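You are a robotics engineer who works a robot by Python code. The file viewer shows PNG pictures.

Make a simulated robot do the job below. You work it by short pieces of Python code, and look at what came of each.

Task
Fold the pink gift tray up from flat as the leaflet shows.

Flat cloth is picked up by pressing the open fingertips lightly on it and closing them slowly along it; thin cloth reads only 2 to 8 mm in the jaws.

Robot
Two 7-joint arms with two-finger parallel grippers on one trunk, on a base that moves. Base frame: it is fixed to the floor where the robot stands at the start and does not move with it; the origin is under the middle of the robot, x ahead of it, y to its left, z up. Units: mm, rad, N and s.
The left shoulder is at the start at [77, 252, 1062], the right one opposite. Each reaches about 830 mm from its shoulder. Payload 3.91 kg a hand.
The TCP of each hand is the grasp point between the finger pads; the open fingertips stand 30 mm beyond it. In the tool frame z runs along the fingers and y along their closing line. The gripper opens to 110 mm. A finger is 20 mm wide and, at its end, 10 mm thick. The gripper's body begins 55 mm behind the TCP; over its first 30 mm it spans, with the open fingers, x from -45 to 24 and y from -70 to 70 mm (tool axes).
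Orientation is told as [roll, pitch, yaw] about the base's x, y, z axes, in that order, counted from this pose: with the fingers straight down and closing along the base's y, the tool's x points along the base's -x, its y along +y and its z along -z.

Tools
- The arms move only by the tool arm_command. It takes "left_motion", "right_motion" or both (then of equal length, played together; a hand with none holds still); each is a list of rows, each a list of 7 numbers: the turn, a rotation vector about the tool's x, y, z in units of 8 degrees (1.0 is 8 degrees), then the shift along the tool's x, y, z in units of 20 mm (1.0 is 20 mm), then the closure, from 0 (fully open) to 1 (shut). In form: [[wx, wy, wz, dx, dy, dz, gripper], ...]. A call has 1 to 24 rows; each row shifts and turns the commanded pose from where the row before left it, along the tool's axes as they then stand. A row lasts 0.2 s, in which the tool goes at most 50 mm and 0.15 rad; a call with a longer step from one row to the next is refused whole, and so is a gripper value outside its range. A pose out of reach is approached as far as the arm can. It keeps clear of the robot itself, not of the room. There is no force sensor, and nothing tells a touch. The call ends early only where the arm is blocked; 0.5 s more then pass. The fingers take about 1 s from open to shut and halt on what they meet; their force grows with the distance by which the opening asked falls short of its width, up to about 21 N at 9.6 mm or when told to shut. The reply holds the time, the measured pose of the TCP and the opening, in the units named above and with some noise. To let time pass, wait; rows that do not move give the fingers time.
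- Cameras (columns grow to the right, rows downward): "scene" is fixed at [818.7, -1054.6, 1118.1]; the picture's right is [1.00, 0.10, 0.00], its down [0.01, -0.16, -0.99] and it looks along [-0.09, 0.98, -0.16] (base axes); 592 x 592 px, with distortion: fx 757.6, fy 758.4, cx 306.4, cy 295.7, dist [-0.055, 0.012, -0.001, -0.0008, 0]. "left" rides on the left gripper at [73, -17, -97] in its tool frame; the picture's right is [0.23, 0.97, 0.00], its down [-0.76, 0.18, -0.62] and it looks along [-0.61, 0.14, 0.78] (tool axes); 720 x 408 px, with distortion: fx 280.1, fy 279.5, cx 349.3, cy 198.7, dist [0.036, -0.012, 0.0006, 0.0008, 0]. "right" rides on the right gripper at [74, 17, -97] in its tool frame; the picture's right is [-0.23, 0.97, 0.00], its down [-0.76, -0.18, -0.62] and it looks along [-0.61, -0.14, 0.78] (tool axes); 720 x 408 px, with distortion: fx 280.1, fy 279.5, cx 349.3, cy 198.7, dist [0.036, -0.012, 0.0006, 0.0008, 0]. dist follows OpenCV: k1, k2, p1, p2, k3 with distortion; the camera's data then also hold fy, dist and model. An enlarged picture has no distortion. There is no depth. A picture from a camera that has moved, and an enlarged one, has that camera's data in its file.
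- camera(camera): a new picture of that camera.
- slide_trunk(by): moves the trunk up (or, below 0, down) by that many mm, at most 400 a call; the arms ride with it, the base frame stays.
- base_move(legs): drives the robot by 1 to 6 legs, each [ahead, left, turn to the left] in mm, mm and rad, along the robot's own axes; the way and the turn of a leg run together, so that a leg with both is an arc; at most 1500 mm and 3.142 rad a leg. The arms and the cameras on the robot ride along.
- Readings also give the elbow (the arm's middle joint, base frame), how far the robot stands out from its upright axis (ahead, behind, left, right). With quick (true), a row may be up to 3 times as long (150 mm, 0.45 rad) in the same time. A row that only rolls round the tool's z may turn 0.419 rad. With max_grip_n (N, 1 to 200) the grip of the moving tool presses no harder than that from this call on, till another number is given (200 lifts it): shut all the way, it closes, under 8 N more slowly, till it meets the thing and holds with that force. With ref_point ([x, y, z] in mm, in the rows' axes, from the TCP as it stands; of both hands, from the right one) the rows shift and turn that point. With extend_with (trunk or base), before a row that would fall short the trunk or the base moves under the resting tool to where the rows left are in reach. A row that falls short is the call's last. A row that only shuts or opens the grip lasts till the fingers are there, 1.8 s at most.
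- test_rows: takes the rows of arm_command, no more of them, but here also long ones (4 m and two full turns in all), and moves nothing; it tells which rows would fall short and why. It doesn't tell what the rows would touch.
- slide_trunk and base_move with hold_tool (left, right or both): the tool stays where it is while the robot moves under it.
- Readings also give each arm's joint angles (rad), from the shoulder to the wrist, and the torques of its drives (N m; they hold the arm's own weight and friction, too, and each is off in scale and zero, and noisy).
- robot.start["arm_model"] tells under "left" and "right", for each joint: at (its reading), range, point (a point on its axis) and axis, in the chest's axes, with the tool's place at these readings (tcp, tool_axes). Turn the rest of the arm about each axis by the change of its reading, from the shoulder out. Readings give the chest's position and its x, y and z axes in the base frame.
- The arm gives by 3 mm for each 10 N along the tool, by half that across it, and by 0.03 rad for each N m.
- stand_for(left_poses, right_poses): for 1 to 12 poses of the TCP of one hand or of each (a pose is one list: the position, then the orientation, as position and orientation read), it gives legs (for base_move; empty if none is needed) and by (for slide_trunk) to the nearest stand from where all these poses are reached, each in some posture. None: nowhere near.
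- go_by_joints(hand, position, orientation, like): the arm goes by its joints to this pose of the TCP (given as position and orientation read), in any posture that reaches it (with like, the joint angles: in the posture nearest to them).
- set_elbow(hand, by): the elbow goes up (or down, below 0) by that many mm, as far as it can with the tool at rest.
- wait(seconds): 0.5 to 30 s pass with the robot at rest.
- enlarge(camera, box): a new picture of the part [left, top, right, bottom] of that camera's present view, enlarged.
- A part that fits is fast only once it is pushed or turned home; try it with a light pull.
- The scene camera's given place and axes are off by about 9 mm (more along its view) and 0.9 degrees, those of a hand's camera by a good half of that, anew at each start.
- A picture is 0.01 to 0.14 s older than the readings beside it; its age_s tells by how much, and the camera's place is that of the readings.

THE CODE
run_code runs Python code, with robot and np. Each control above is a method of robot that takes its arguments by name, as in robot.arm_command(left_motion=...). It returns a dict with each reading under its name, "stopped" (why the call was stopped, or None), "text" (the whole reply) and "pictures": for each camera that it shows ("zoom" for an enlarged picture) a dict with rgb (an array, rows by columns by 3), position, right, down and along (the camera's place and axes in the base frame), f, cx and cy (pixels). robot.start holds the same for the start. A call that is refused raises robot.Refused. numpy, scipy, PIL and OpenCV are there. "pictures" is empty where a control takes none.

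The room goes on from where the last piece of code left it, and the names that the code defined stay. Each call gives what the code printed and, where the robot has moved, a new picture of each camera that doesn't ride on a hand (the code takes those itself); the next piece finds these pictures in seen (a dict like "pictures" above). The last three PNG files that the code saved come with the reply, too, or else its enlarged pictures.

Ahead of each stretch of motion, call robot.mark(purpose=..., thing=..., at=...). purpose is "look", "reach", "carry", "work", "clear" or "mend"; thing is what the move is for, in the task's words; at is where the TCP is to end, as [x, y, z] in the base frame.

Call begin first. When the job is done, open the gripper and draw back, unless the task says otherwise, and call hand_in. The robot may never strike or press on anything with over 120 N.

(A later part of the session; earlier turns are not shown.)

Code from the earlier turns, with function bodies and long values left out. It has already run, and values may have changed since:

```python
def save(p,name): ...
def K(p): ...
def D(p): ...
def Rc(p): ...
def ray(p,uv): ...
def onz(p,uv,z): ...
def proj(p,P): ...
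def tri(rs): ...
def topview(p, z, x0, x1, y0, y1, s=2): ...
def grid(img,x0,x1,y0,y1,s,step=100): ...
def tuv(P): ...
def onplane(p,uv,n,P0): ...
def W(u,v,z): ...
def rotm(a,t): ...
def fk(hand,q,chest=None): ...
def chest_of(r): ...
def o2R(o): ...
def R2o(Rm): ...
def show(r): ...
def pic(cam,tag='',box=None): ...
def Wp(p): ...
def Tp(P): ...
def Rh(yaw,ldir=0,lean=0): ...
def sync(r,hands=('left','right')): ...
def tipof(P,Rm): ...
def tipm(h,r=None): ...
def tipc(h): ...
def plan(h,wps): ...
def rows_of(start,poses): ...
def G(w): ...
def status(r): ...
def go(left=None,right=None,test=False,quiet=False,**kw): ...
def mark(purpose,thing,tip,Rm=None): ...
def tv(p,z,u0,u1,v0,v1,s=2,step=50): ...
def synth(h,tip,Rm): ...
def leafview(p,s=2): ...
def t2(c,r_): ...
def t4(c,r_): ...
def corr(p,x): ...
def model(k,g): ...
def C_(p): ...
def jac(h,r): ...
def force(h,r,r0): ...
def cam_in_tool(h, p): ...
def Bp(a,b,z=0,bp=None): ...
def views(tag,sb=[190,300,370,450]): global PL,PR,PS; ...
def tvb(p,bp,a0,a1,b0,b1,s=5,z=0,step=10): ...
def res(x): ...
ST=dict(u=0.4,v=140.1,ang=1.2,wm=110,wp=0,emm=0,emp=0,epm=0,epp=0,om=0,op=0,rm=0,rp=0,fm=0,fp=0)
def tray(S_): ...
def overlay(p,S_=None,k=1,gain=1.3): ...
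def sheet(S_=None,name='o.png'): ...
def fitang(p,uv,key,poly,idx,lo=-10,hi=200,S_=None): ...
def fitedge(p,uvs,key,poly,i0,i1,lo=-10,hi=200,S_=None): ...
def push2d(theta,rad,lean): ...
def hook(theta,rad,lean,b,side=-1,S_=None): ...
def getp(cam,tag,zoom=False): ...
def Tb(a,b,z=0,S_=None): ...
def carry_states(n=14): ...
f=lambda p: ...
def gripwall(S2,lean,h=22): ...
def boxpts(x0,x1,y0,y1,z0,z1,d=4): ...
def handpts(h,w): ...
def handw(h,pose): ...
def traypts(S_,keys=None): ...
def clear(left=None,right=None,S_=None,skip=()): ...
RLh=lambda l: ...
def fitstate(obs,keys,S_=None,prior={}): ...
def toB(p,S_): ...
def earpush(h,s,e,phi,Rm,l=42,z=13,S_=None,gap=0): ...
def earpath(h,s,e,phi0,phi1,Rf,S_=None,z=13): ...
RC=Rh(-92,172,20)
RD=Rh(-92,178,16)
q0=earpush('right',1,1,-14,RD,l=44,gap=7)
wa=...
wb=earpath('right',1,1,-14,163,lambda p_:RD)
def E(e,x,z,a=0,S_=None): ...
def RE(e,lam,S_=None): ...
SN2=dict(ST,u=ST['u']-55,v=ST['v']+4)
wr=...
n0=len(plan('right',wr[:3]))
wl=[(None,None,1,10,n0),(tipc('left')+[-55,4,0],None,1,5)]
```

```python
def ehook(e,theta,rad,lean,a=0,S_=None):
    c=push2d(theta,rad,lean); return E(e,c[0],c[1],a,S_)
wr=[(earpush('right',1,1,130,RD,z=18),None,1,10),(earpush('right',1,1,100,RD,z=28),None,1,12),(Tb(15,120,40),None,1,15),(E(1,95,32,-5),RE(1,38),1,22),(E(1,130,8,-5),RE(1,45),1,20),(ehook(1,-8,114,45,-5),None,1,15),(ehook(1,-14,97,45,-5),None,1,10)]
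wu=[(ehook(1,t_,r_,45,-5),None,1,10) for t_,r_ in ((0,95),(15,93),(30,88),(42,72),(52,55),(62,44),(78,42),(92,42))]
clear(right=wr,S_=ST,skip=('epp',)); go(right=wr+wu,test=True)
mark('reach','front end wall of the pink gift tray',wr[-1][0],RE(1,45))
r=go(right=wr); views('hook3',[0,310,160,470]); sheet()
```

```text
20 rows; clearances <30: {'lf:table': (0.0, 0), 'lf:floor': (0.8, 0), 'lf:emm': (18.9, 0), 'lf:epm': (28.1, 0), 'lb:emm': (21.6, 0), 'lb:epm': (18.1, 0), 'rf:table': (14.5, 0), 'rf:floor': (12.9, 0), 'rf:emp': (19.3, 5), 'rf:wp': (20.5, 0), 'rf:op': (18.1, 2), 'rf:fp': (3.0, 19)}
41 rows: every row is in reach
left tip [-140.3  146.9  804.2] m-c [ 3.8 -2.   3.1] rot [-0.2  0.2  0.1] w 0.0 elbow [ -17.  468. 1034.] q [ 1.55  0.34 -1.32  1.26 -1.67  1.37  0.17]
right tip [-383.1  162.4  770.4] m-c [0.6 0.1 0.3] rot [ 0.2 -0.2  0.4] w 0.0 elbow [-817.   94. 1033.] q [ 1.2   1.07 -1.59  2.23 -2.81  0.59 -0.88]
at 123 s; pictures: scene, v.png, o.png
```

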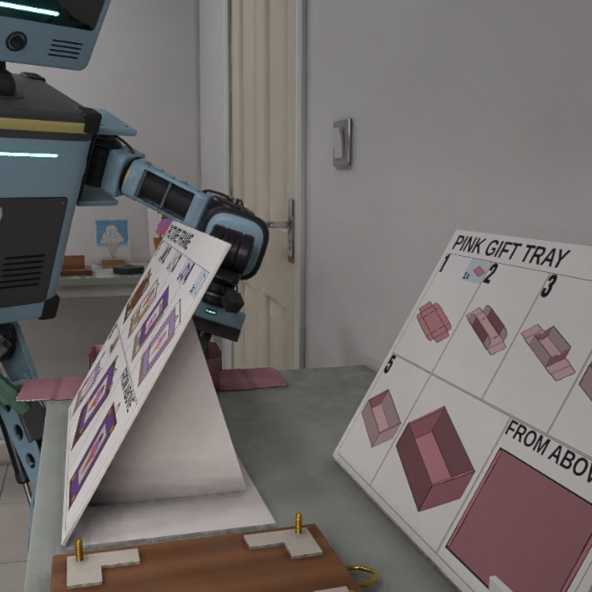

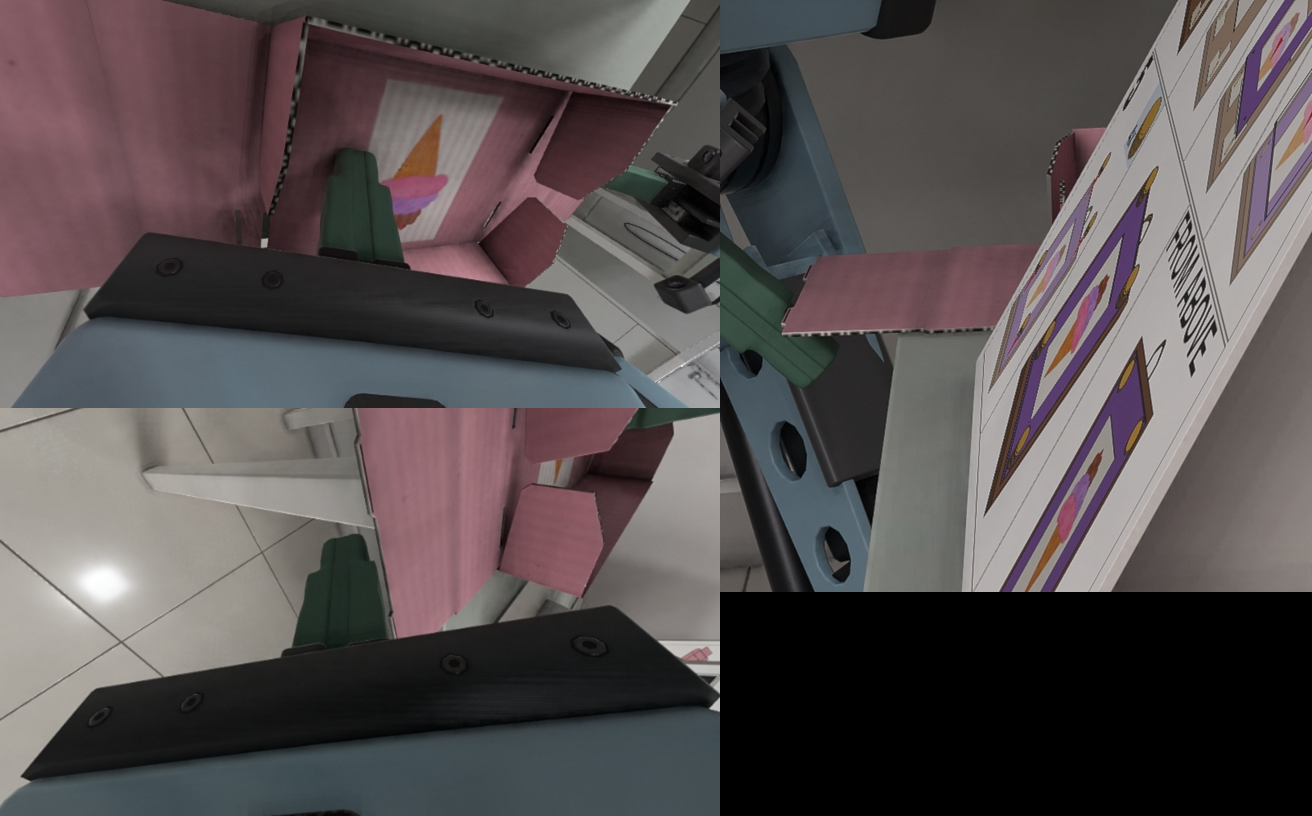

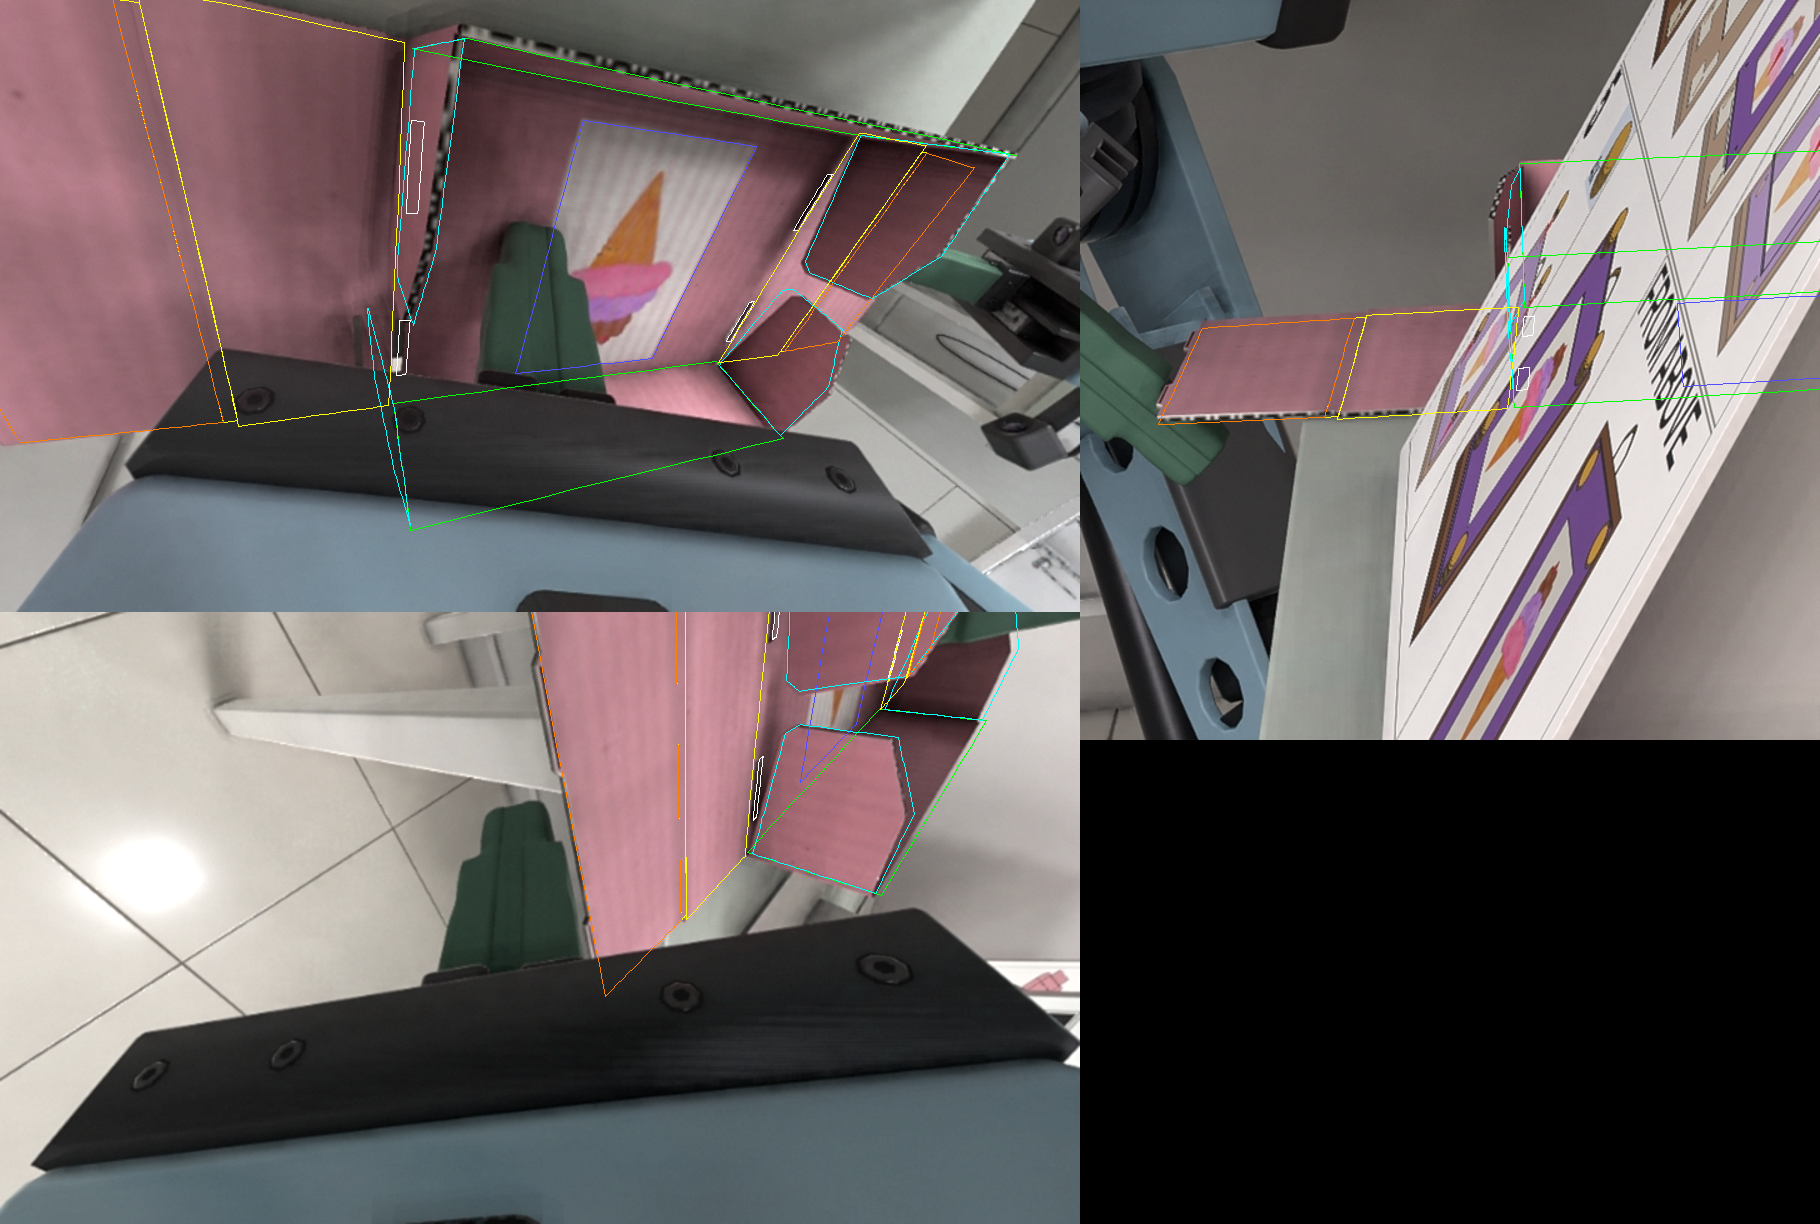

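```python
for w,t_ in zip(wu,(0,15,30,42,52,62,78,92)):
    tp=traypts(dict(ST,op=max(t_,10)),('op','fp','rp')); Rm=RE(1,45); f,b=handw('right',(Wp(w[0])-30*Rm[:,2],Rm,1))
    print(t_,[round(min(t.query(X)[0].min() for t in tp.values()),1) for X in (f,b)],end='; ')
mark('work','front end wall of the pink gift tray',wu[-1][0],RE(1,45))
r=go(right=wu); views('end1',[0,290,160,450]); sheet(dict(ST,op=90))
```

```text
0 [np.float64(1.7), np.float64(63.8)]; 15 [np.float64(0.6), np.float64(72.4)]; 30 [np.float64(0.3), np.float64(66.4)]; 42 [np.float64(0.3), np.float64(50.0)]; 52 [np.float64(0.4), np.float64(33.5)]; 62 [np.float64(1.1), np.float64(25.1)]; 78 [np.float64(1.1), np.float64(31.1)]; 92 [np.float64(1.1), np.float64(41.7)]; left tip [-139.6  148.1  804. ] m-c [ 4.5 -0.9  2.9] rot [0.1 0.3 0.1] w 0.0 elbow [ -16.  467. 1033.] q [ 1.55  0.34 -1.32  1.26 -1.67  1.37  0.17]
right tip [-287.7  157.8  836.8] m-c [ 1.7 -0.9  0.3] rot [ 0.2 -0.2  0.4] w 0.0 elbow [-735.   69. 1026.] q [ 1.36  0.84 -1.47  2.19 -2.54  0.83 -0.95]
at 128 s; pictures: scene, v.png, o.png
```

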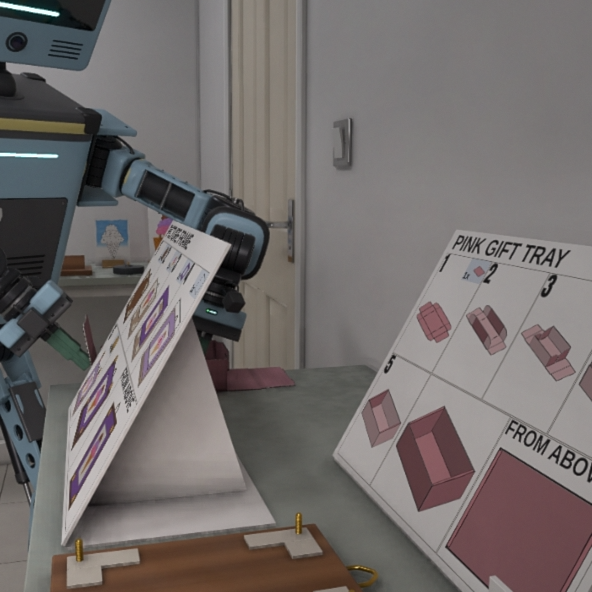

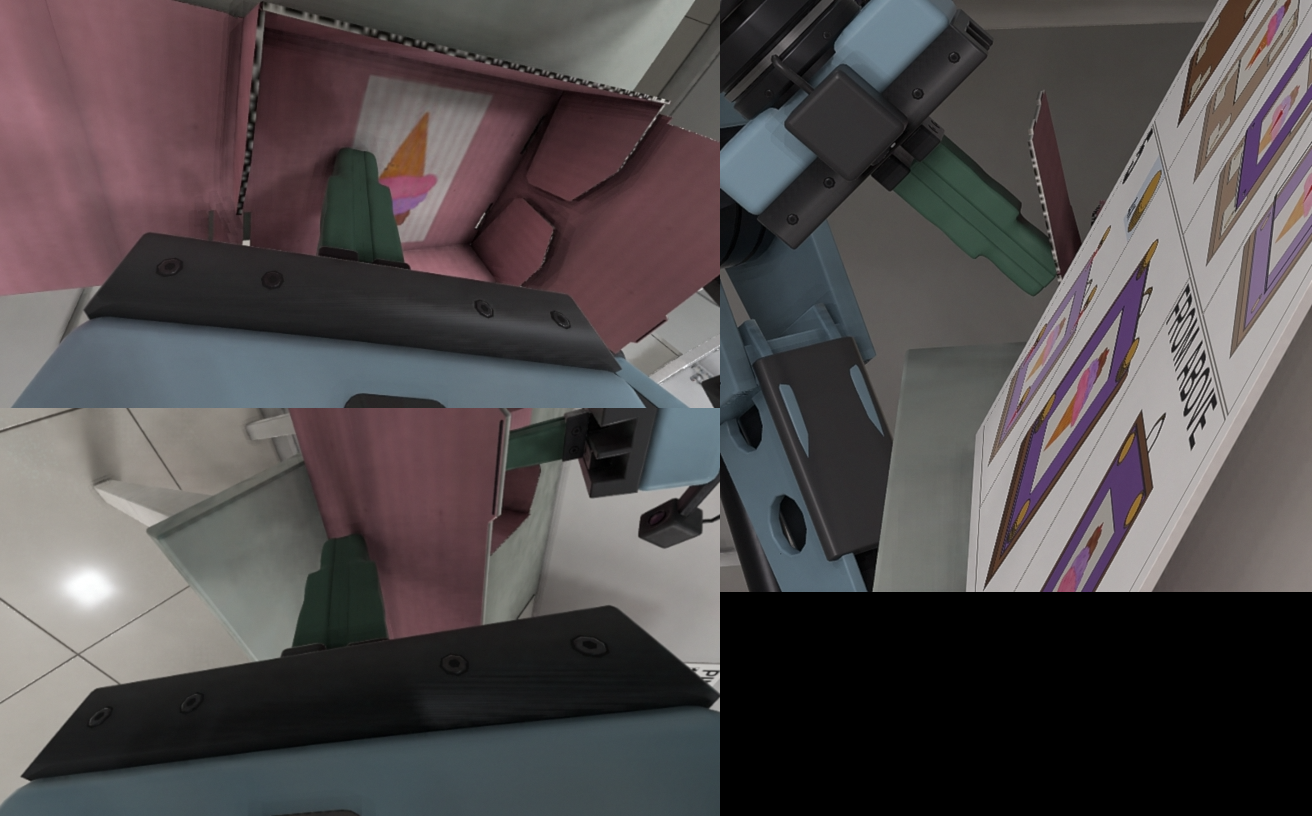

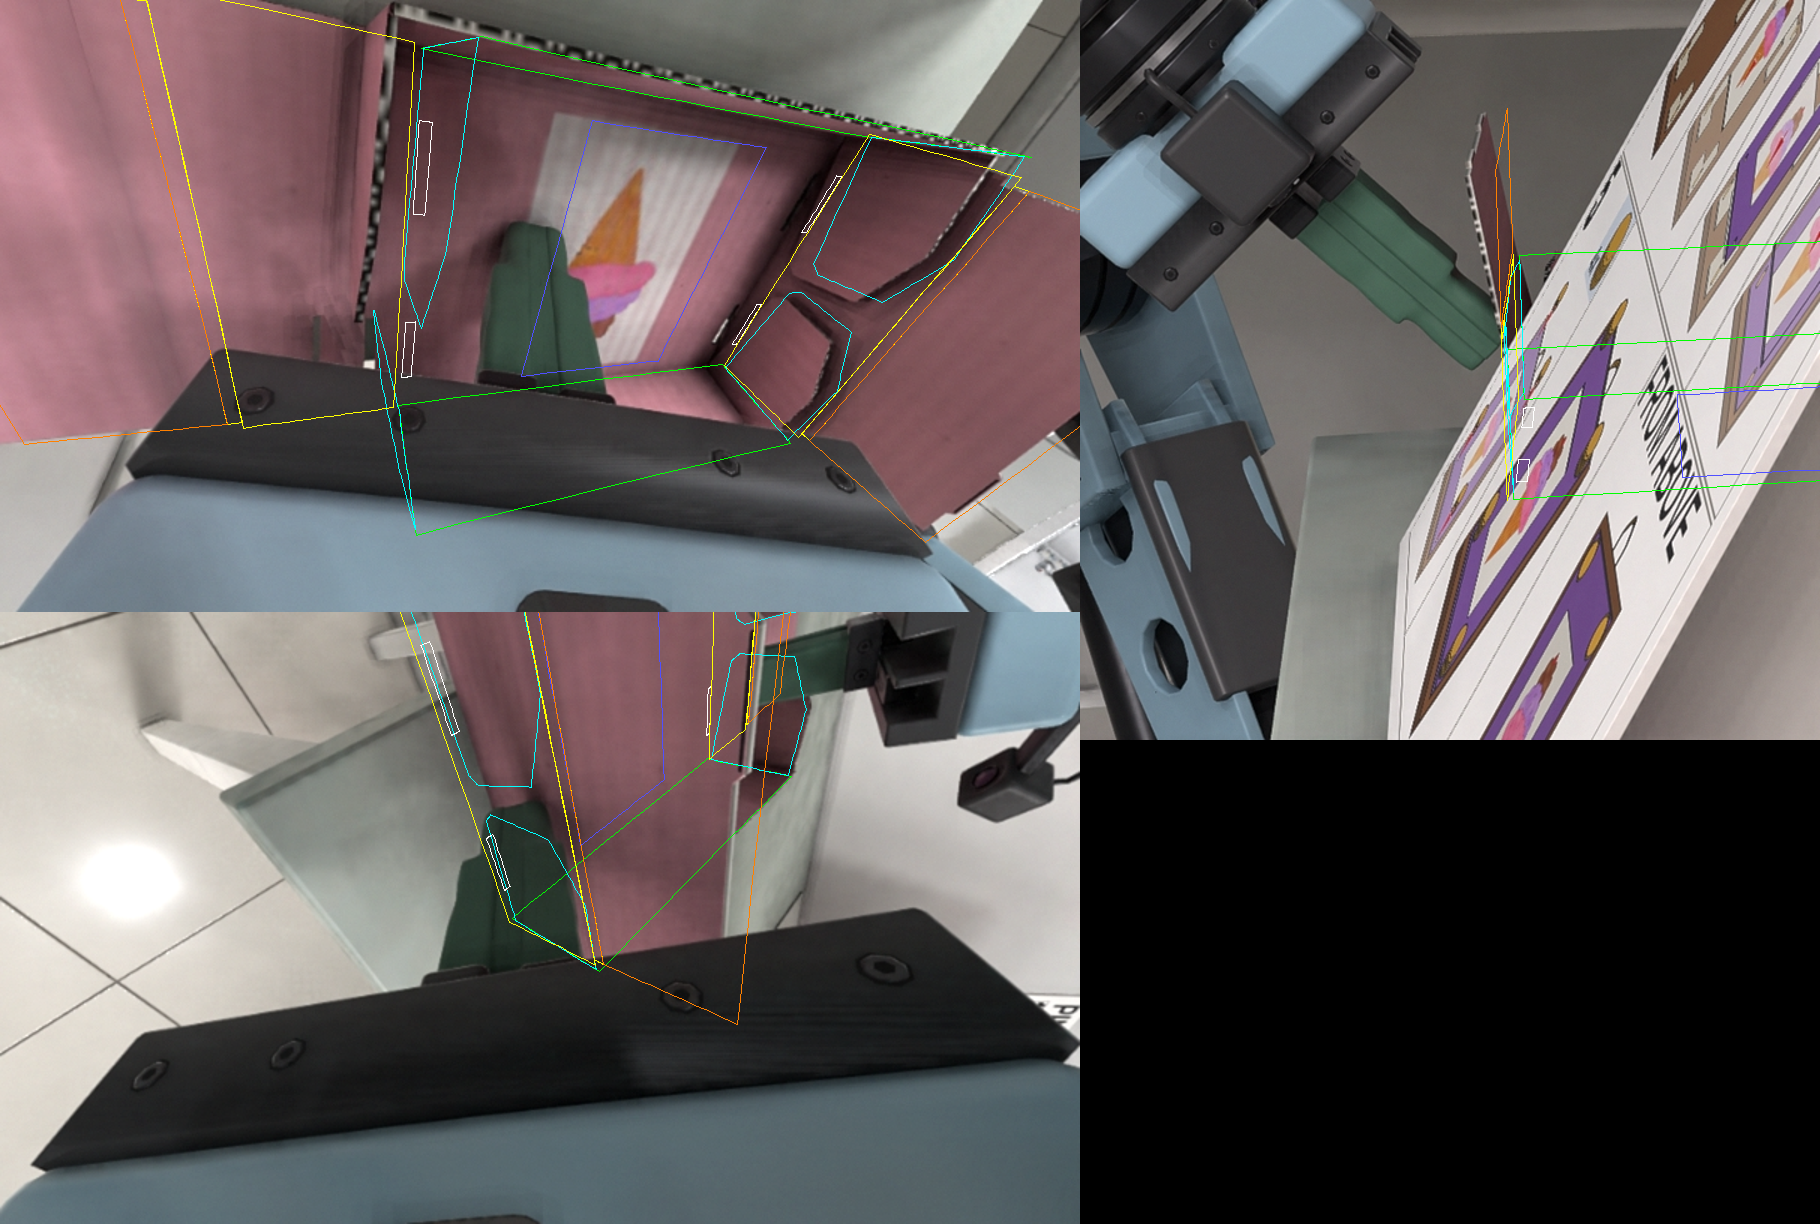

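```python
S2=fitstate([(PL,(370,75),(-55.7,-39.5)),(PL,(491,95),(-55.7,39.5)),(PL,(415,241),(55.7,39.5)),(PL,(247,247),(48.7,-90.9)),(PL,(262,2),('wm',3)),(PL,(668,101),('wm',2)),(PS,(1043-720,91),('fp',2)),(PS,(1032-720,135),('fp',3))],['u','v','ang','wm','op'],dict(ST,op=76))
ST.update({k:S2[k] for k in ('u','v','ang','wm')})
print(toB(tipc('right'),ST))
wu=[(ehook(1,t_,r_,45,-3),None,1,4) for t_,r_ in ((84,42),(93,42))]
print([toB(w[0],ST).round(1) for w in wu])
r=go(right=wu,left=[(tipc('left')+[2,0,-1.5],None,1,1)]); views('end1b',[0,290,160,450]); sheet(dict(ST,op=90))
```

```text
{'u': -173.6, 'v': 159.5, 'ang': 87.0, 'wm': 81.9, 'op': 78.3} res [-0.3 -0.2  2.5  1.7  7.7  1.5 -3.2  5.1 -0.9 -0.4  4.3  3.6  3.3  0.2
 -1.3  7.2]
[ -6.75102463 115.6536757   33.93824642]
[array([ -3. , 107.5,  33.6]), array([ -3. , 100.9,  33.9])]
left tip [-139.6  148.   804. ] m-c [ 2.5 -0.9  4.4] rot [-0.2  0.1  0. ] w 0.0 elbow [ -18.  468. 1035.] q [ 1.55  0.34 -1.32  1.25 -1.67  1.37  0.17]
right tip [-274.8  163.   835.2] m-c [-0.3  1.3 -1.4] rot [ 0.4 -0.1  0.3] w 0.0 elbow [-718.   68. 1018.] q [ 1.37  0.79 -1.46  2.17 -2.54  0.86 -0.94]
at 129 s; pictures: scene, v.png, o.png
```

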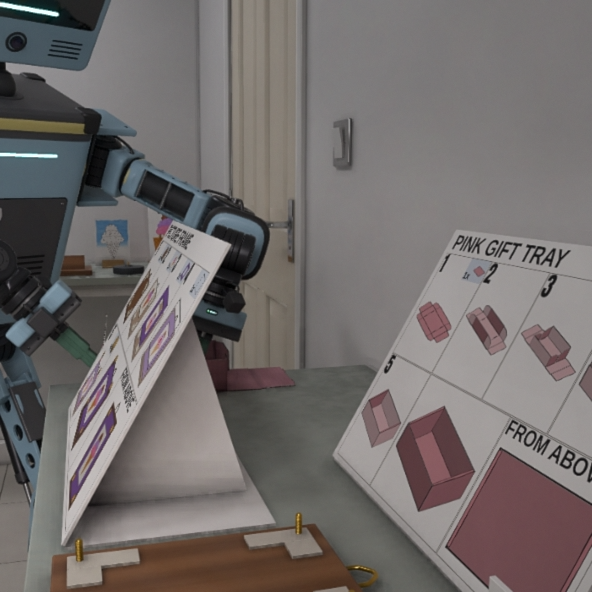

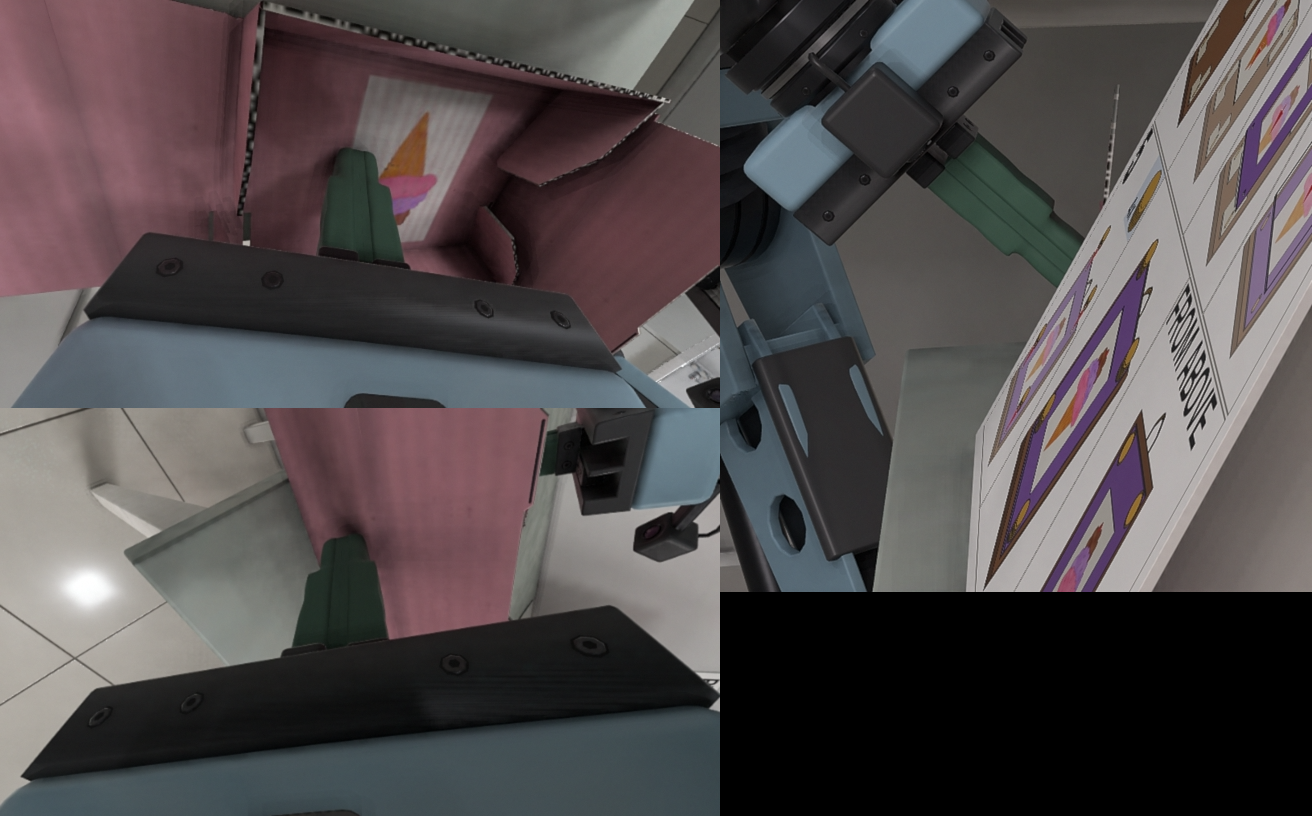

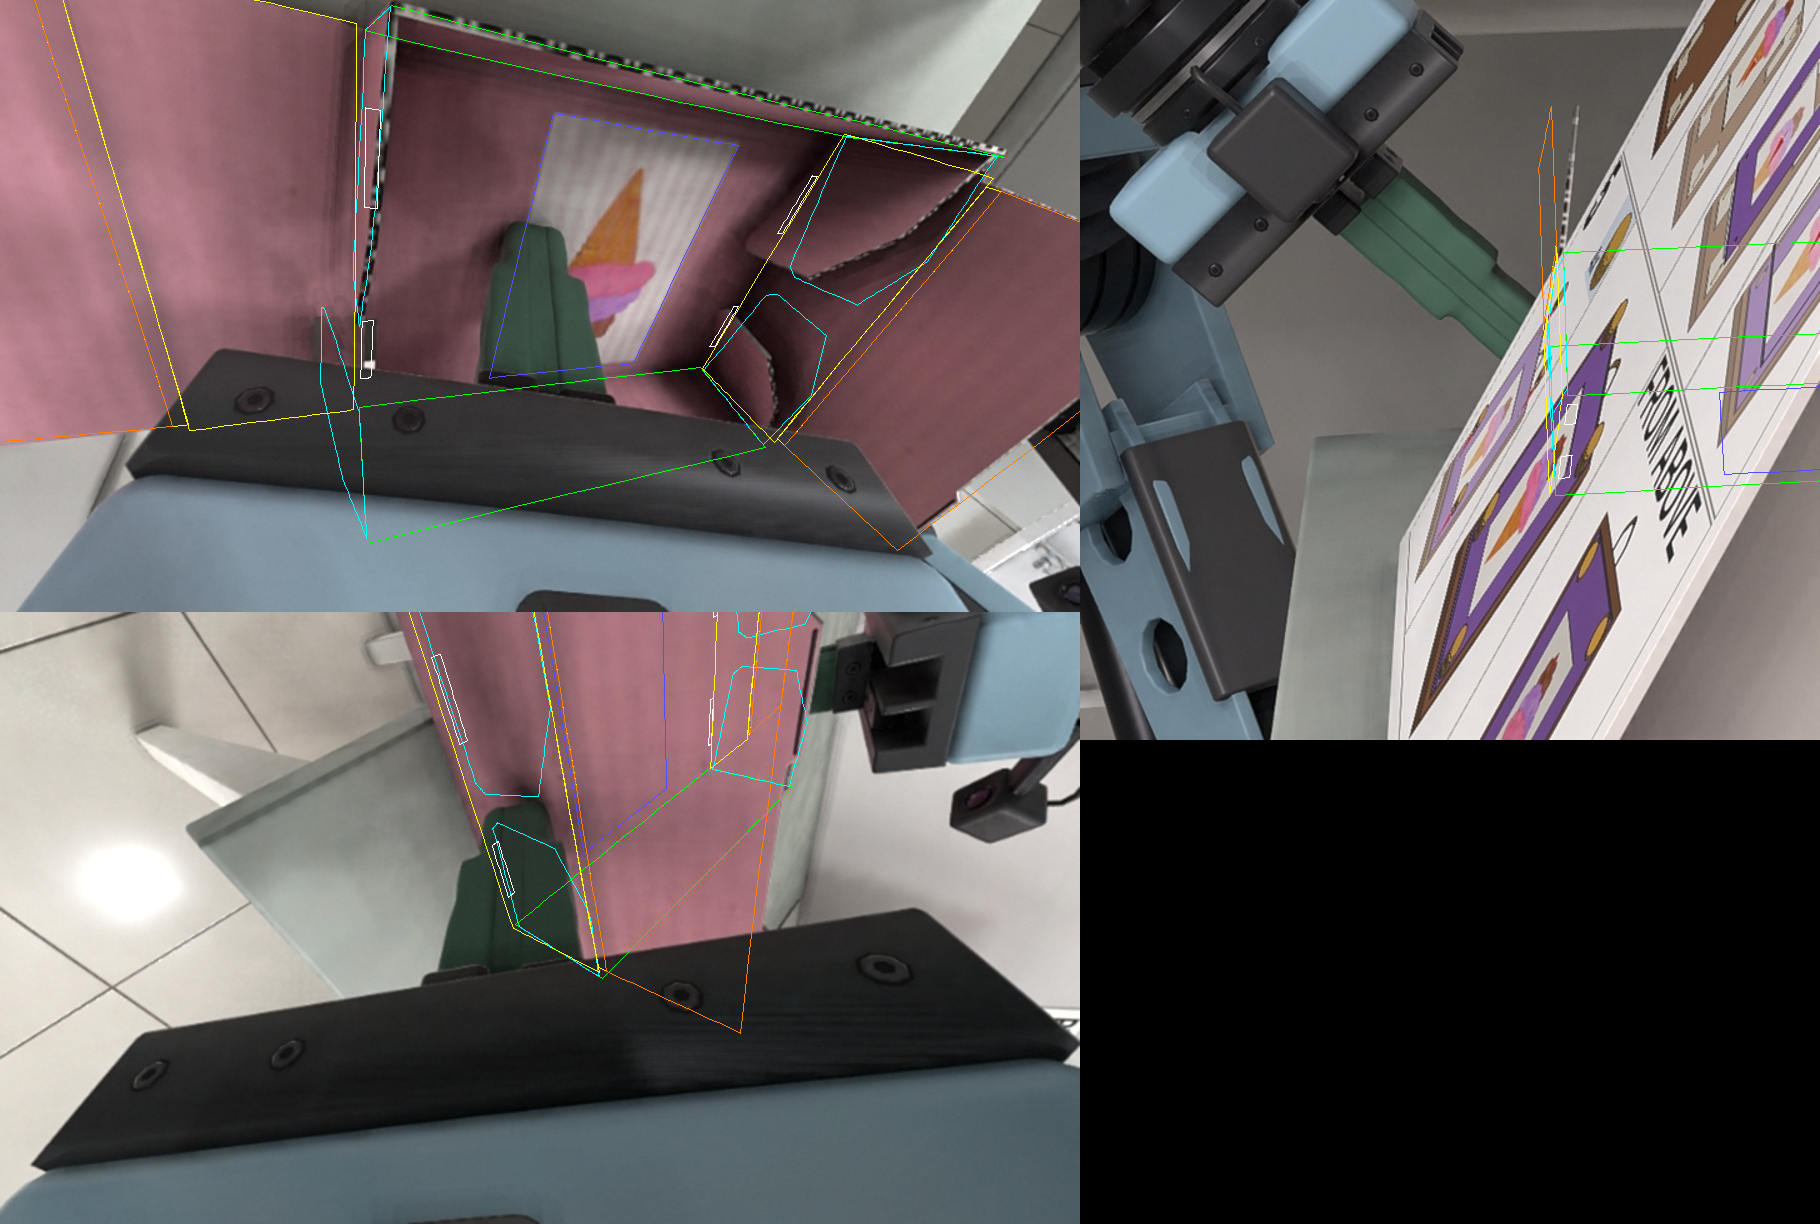

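```python
ST.update(u=-174.5)
wu=[(ehook(1,t_,r_,45,-3),None,1,9) for t_,r_ in ((75,42),(58,42),(42,44),(30,52))]
mark('clear','front end wall of the pink gift tray',wu[-1][0],RE(1,45))
r=go(right=wu); views('end1c',[0,290,160,450]); sheet(dict(ST,op=45))
```

```text
left tip [-139.6  148.   803.9] m-c [ 2.5 -0.9  4.3] rot [-0.2  0.1  0.1] w 0.0 elbow [ -18.  468. 1035.] q [ 1.55  0.34 -1.32  1.25 -1.67  1.37  0.16]
right tip [-320.7  165.1  819.2] m-c [ 1.3  0.9 -0.4] rot [ 0.1 -0.1  0.4] w 0.0 elbow [-765.   76. 1025.] q [ 1.3   0.92 -1.49  2.25 -2.62  0.78 -0.93]
at 131 s; pictures: scene, v.png, o.png
```

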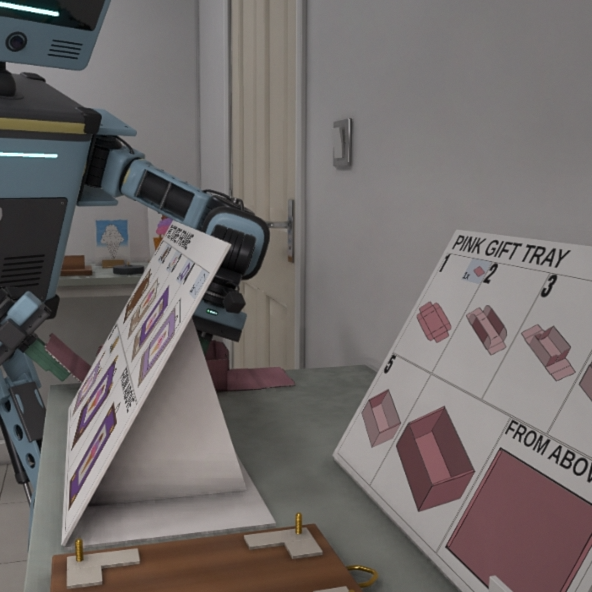

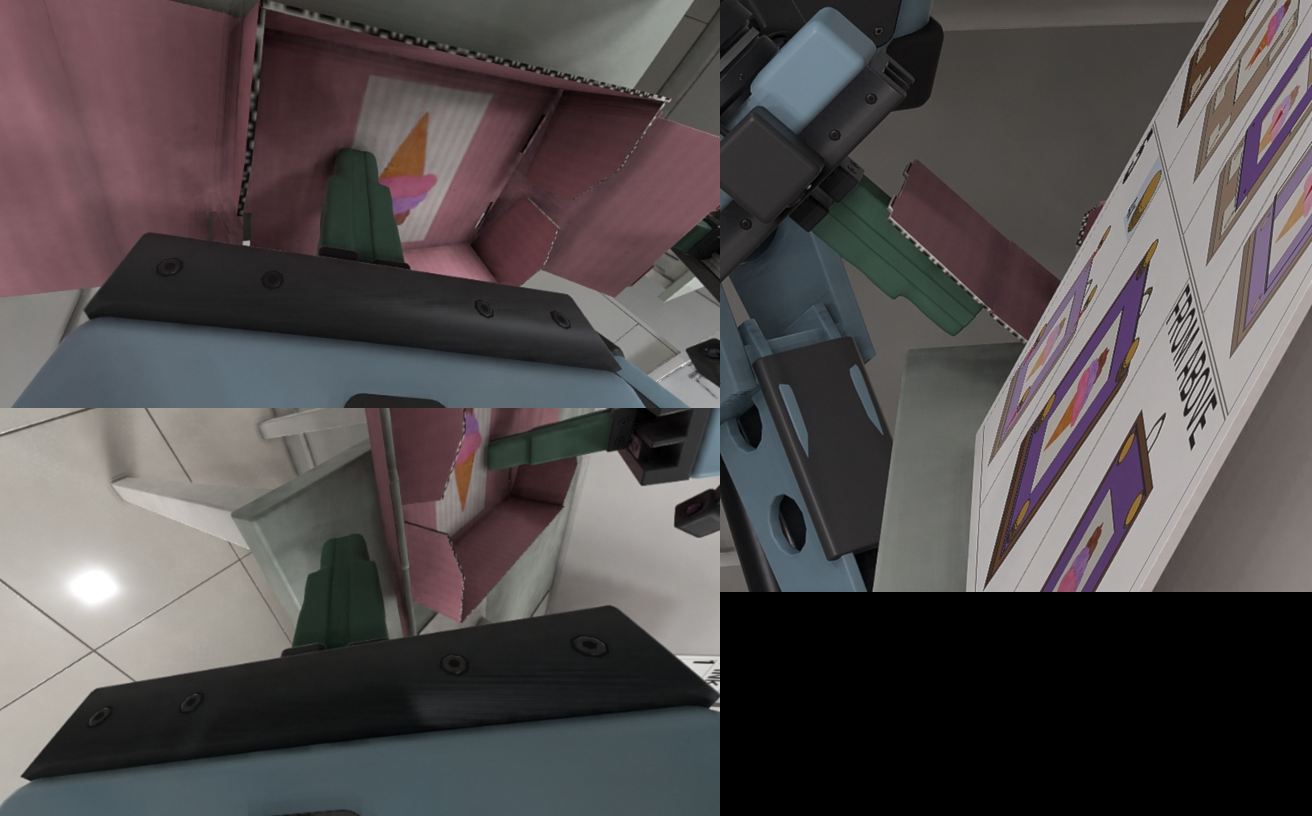

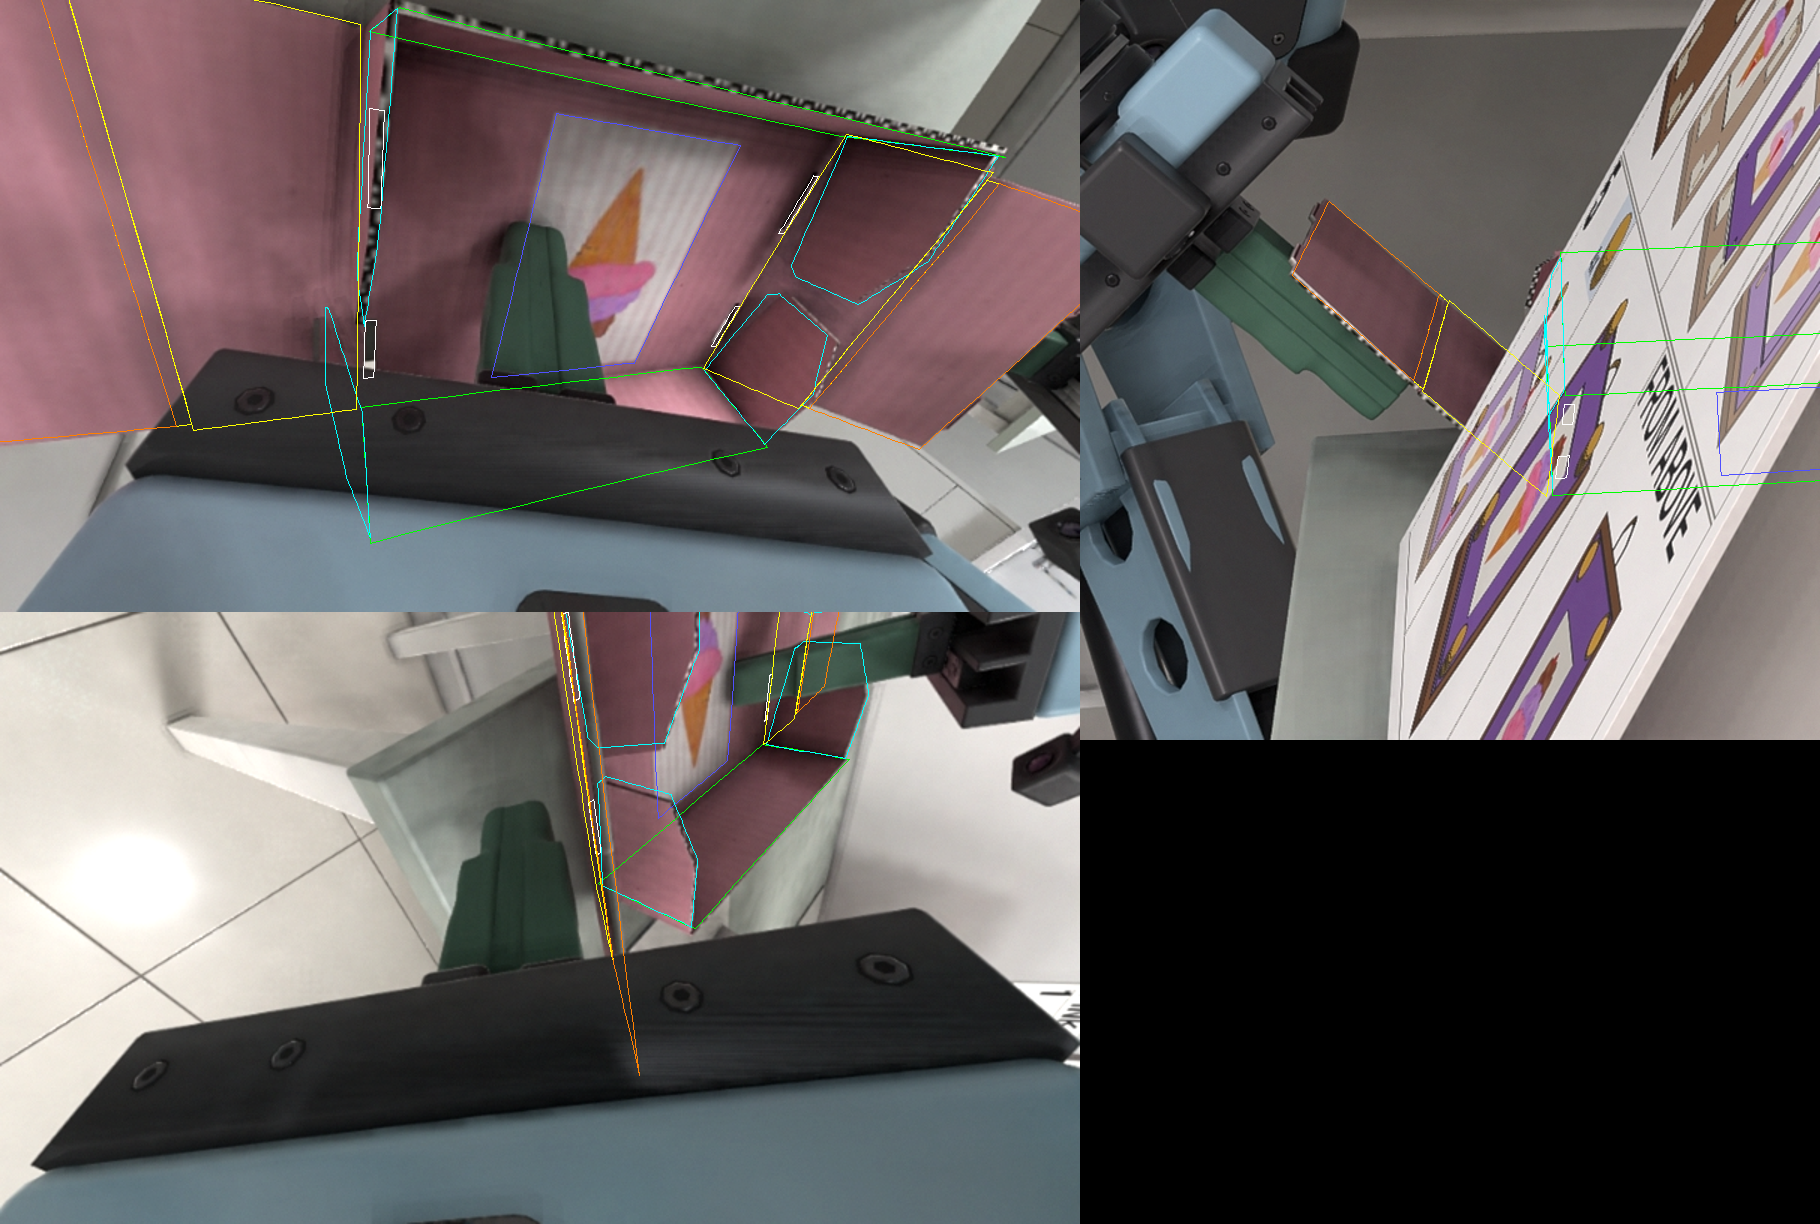

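```python
ST.update(op=45,emp=85,epp=83,u=-174.0,v=159.3)
RRh=RE(1,15)
wr=[(E(1,104,66,-5),None,1,22),(E(1,92,100,-8),RE(1,34),1,20),(E(1,-35,92,-12),RRh,1,25),(Tb(-12,36,16),None,1,22),(Tb(-12,36,-2.5),None,1,5)]
clear(right=wr,S_=ST); go(right=wr,test=True)
```

```text
20 rows; clearances <30: {'hands': (16.8, 19), 'lf:table': (0.0, 0), 'lf:floor': (0.2, 0), 'lf:emm': (29.4, 0), 'lb:emm': (17.1, 0), 'lb:epm': (12.4, 0), 'rf:table': (0.0, 19), 'rf:floor': (0.4, 19), 'rf:op': (21.6, 0), 'rf:rp': (18.9, 0), 'rf:fp': (10.2, 0), 'rb:emp': (16.8, 19), 'rb:epp': (24.2, 19)}
20 rows: every row is in reach
at 131 s; pictures: scene
```

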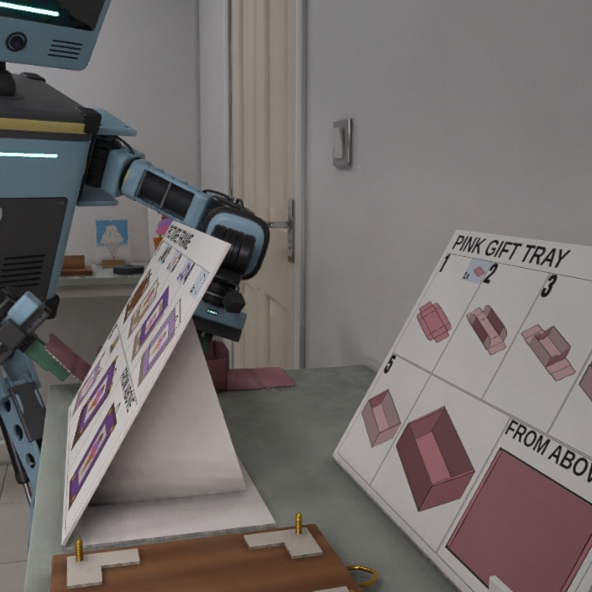

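```python
RLs=lambda l:Rh(ST['ang'],ST['ang'],l)
wl=[(None,None,1,10,5),(Tb(-5,-58,72),None,1,16),((-102,262,862),RLs(40),1,20)]
clear(left=wl,right=wr,S_=ST); go(left=wl,right=wr,test=True)
mark('reach','floor of the pink gift tray',wr[-1][0],RRh)
r=go(left=wl,right=wr)
t_=tipc('right')+[-61,7,0]
mark('carry','pink gift tray',t_,RRh)
r=go(right=[(t_,None,1,4.5)])
ST.update(u=ST['u']-61,v=ST['v']+7); views('drag3',[0,290,290,450]); sheet()
```

```text
20 rows; clearances <30: {'lf:table': (0.0, 0), 'lf:floor': (0.2, 0), 'lf:emm': (29.4, 6), 'lf:wp': (9.4, 13), 'lf:epm': (22.5, 13), 'lb:emm': (17.1, 0), 'lb:epm': (12.4, 0), 'rf:table': (0.0, 19), 'rf:floor': (0.4, 19), 'rf:op': (21.6, 0), 'rf:rp': (18.9, 0), 'rf:fp': (10.2, 0), 'rb:emp': (16.8, 19), 'rb:epp': (24.2, 19)}
20 rows: every row is in reach
left tip [-101.   261.1  862. ] m-c [ 1.  -0.9 -0. ] rot [ 0.3  0.1 -0.1] w 0.0 elbow [  50.  678. 1040.] q [ 1.3   0.98 -1.26  2.24 -2.43  0.98  0.64]
right tip [-209.2  149.   803.1] m-c [ 1.3 -0.2  3. ] rot [-0.1  0.1 -0. ] w 0.0 elbow [-560.   70. 1049.] q [ 1.61  0.35 -1.54  1.65 -2.04  1.25 -1.14]
left tip [-100.7  261.1  861.6] m-c [ 1.3 -0.9 -0.4] rot [ 0.2  0.1 -0.1] w 0.0 elbow [  50.  678. 1040.] q [ 1.3   0.98 -1.26  2.24 -2.43  0.98  0.64]
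right tip [-268.3  155.9  803.2] m-c [ 3.2 -0.3  3.1] rot [-0.5  0.1  0.1] w 0.0 elbow [-612.   53. 1052.] q [ 1.6   0.52 -1.58  1.88 -2.08  1.25 -1.05]
at 139 s; pictures: scene, v.png, o.png
```

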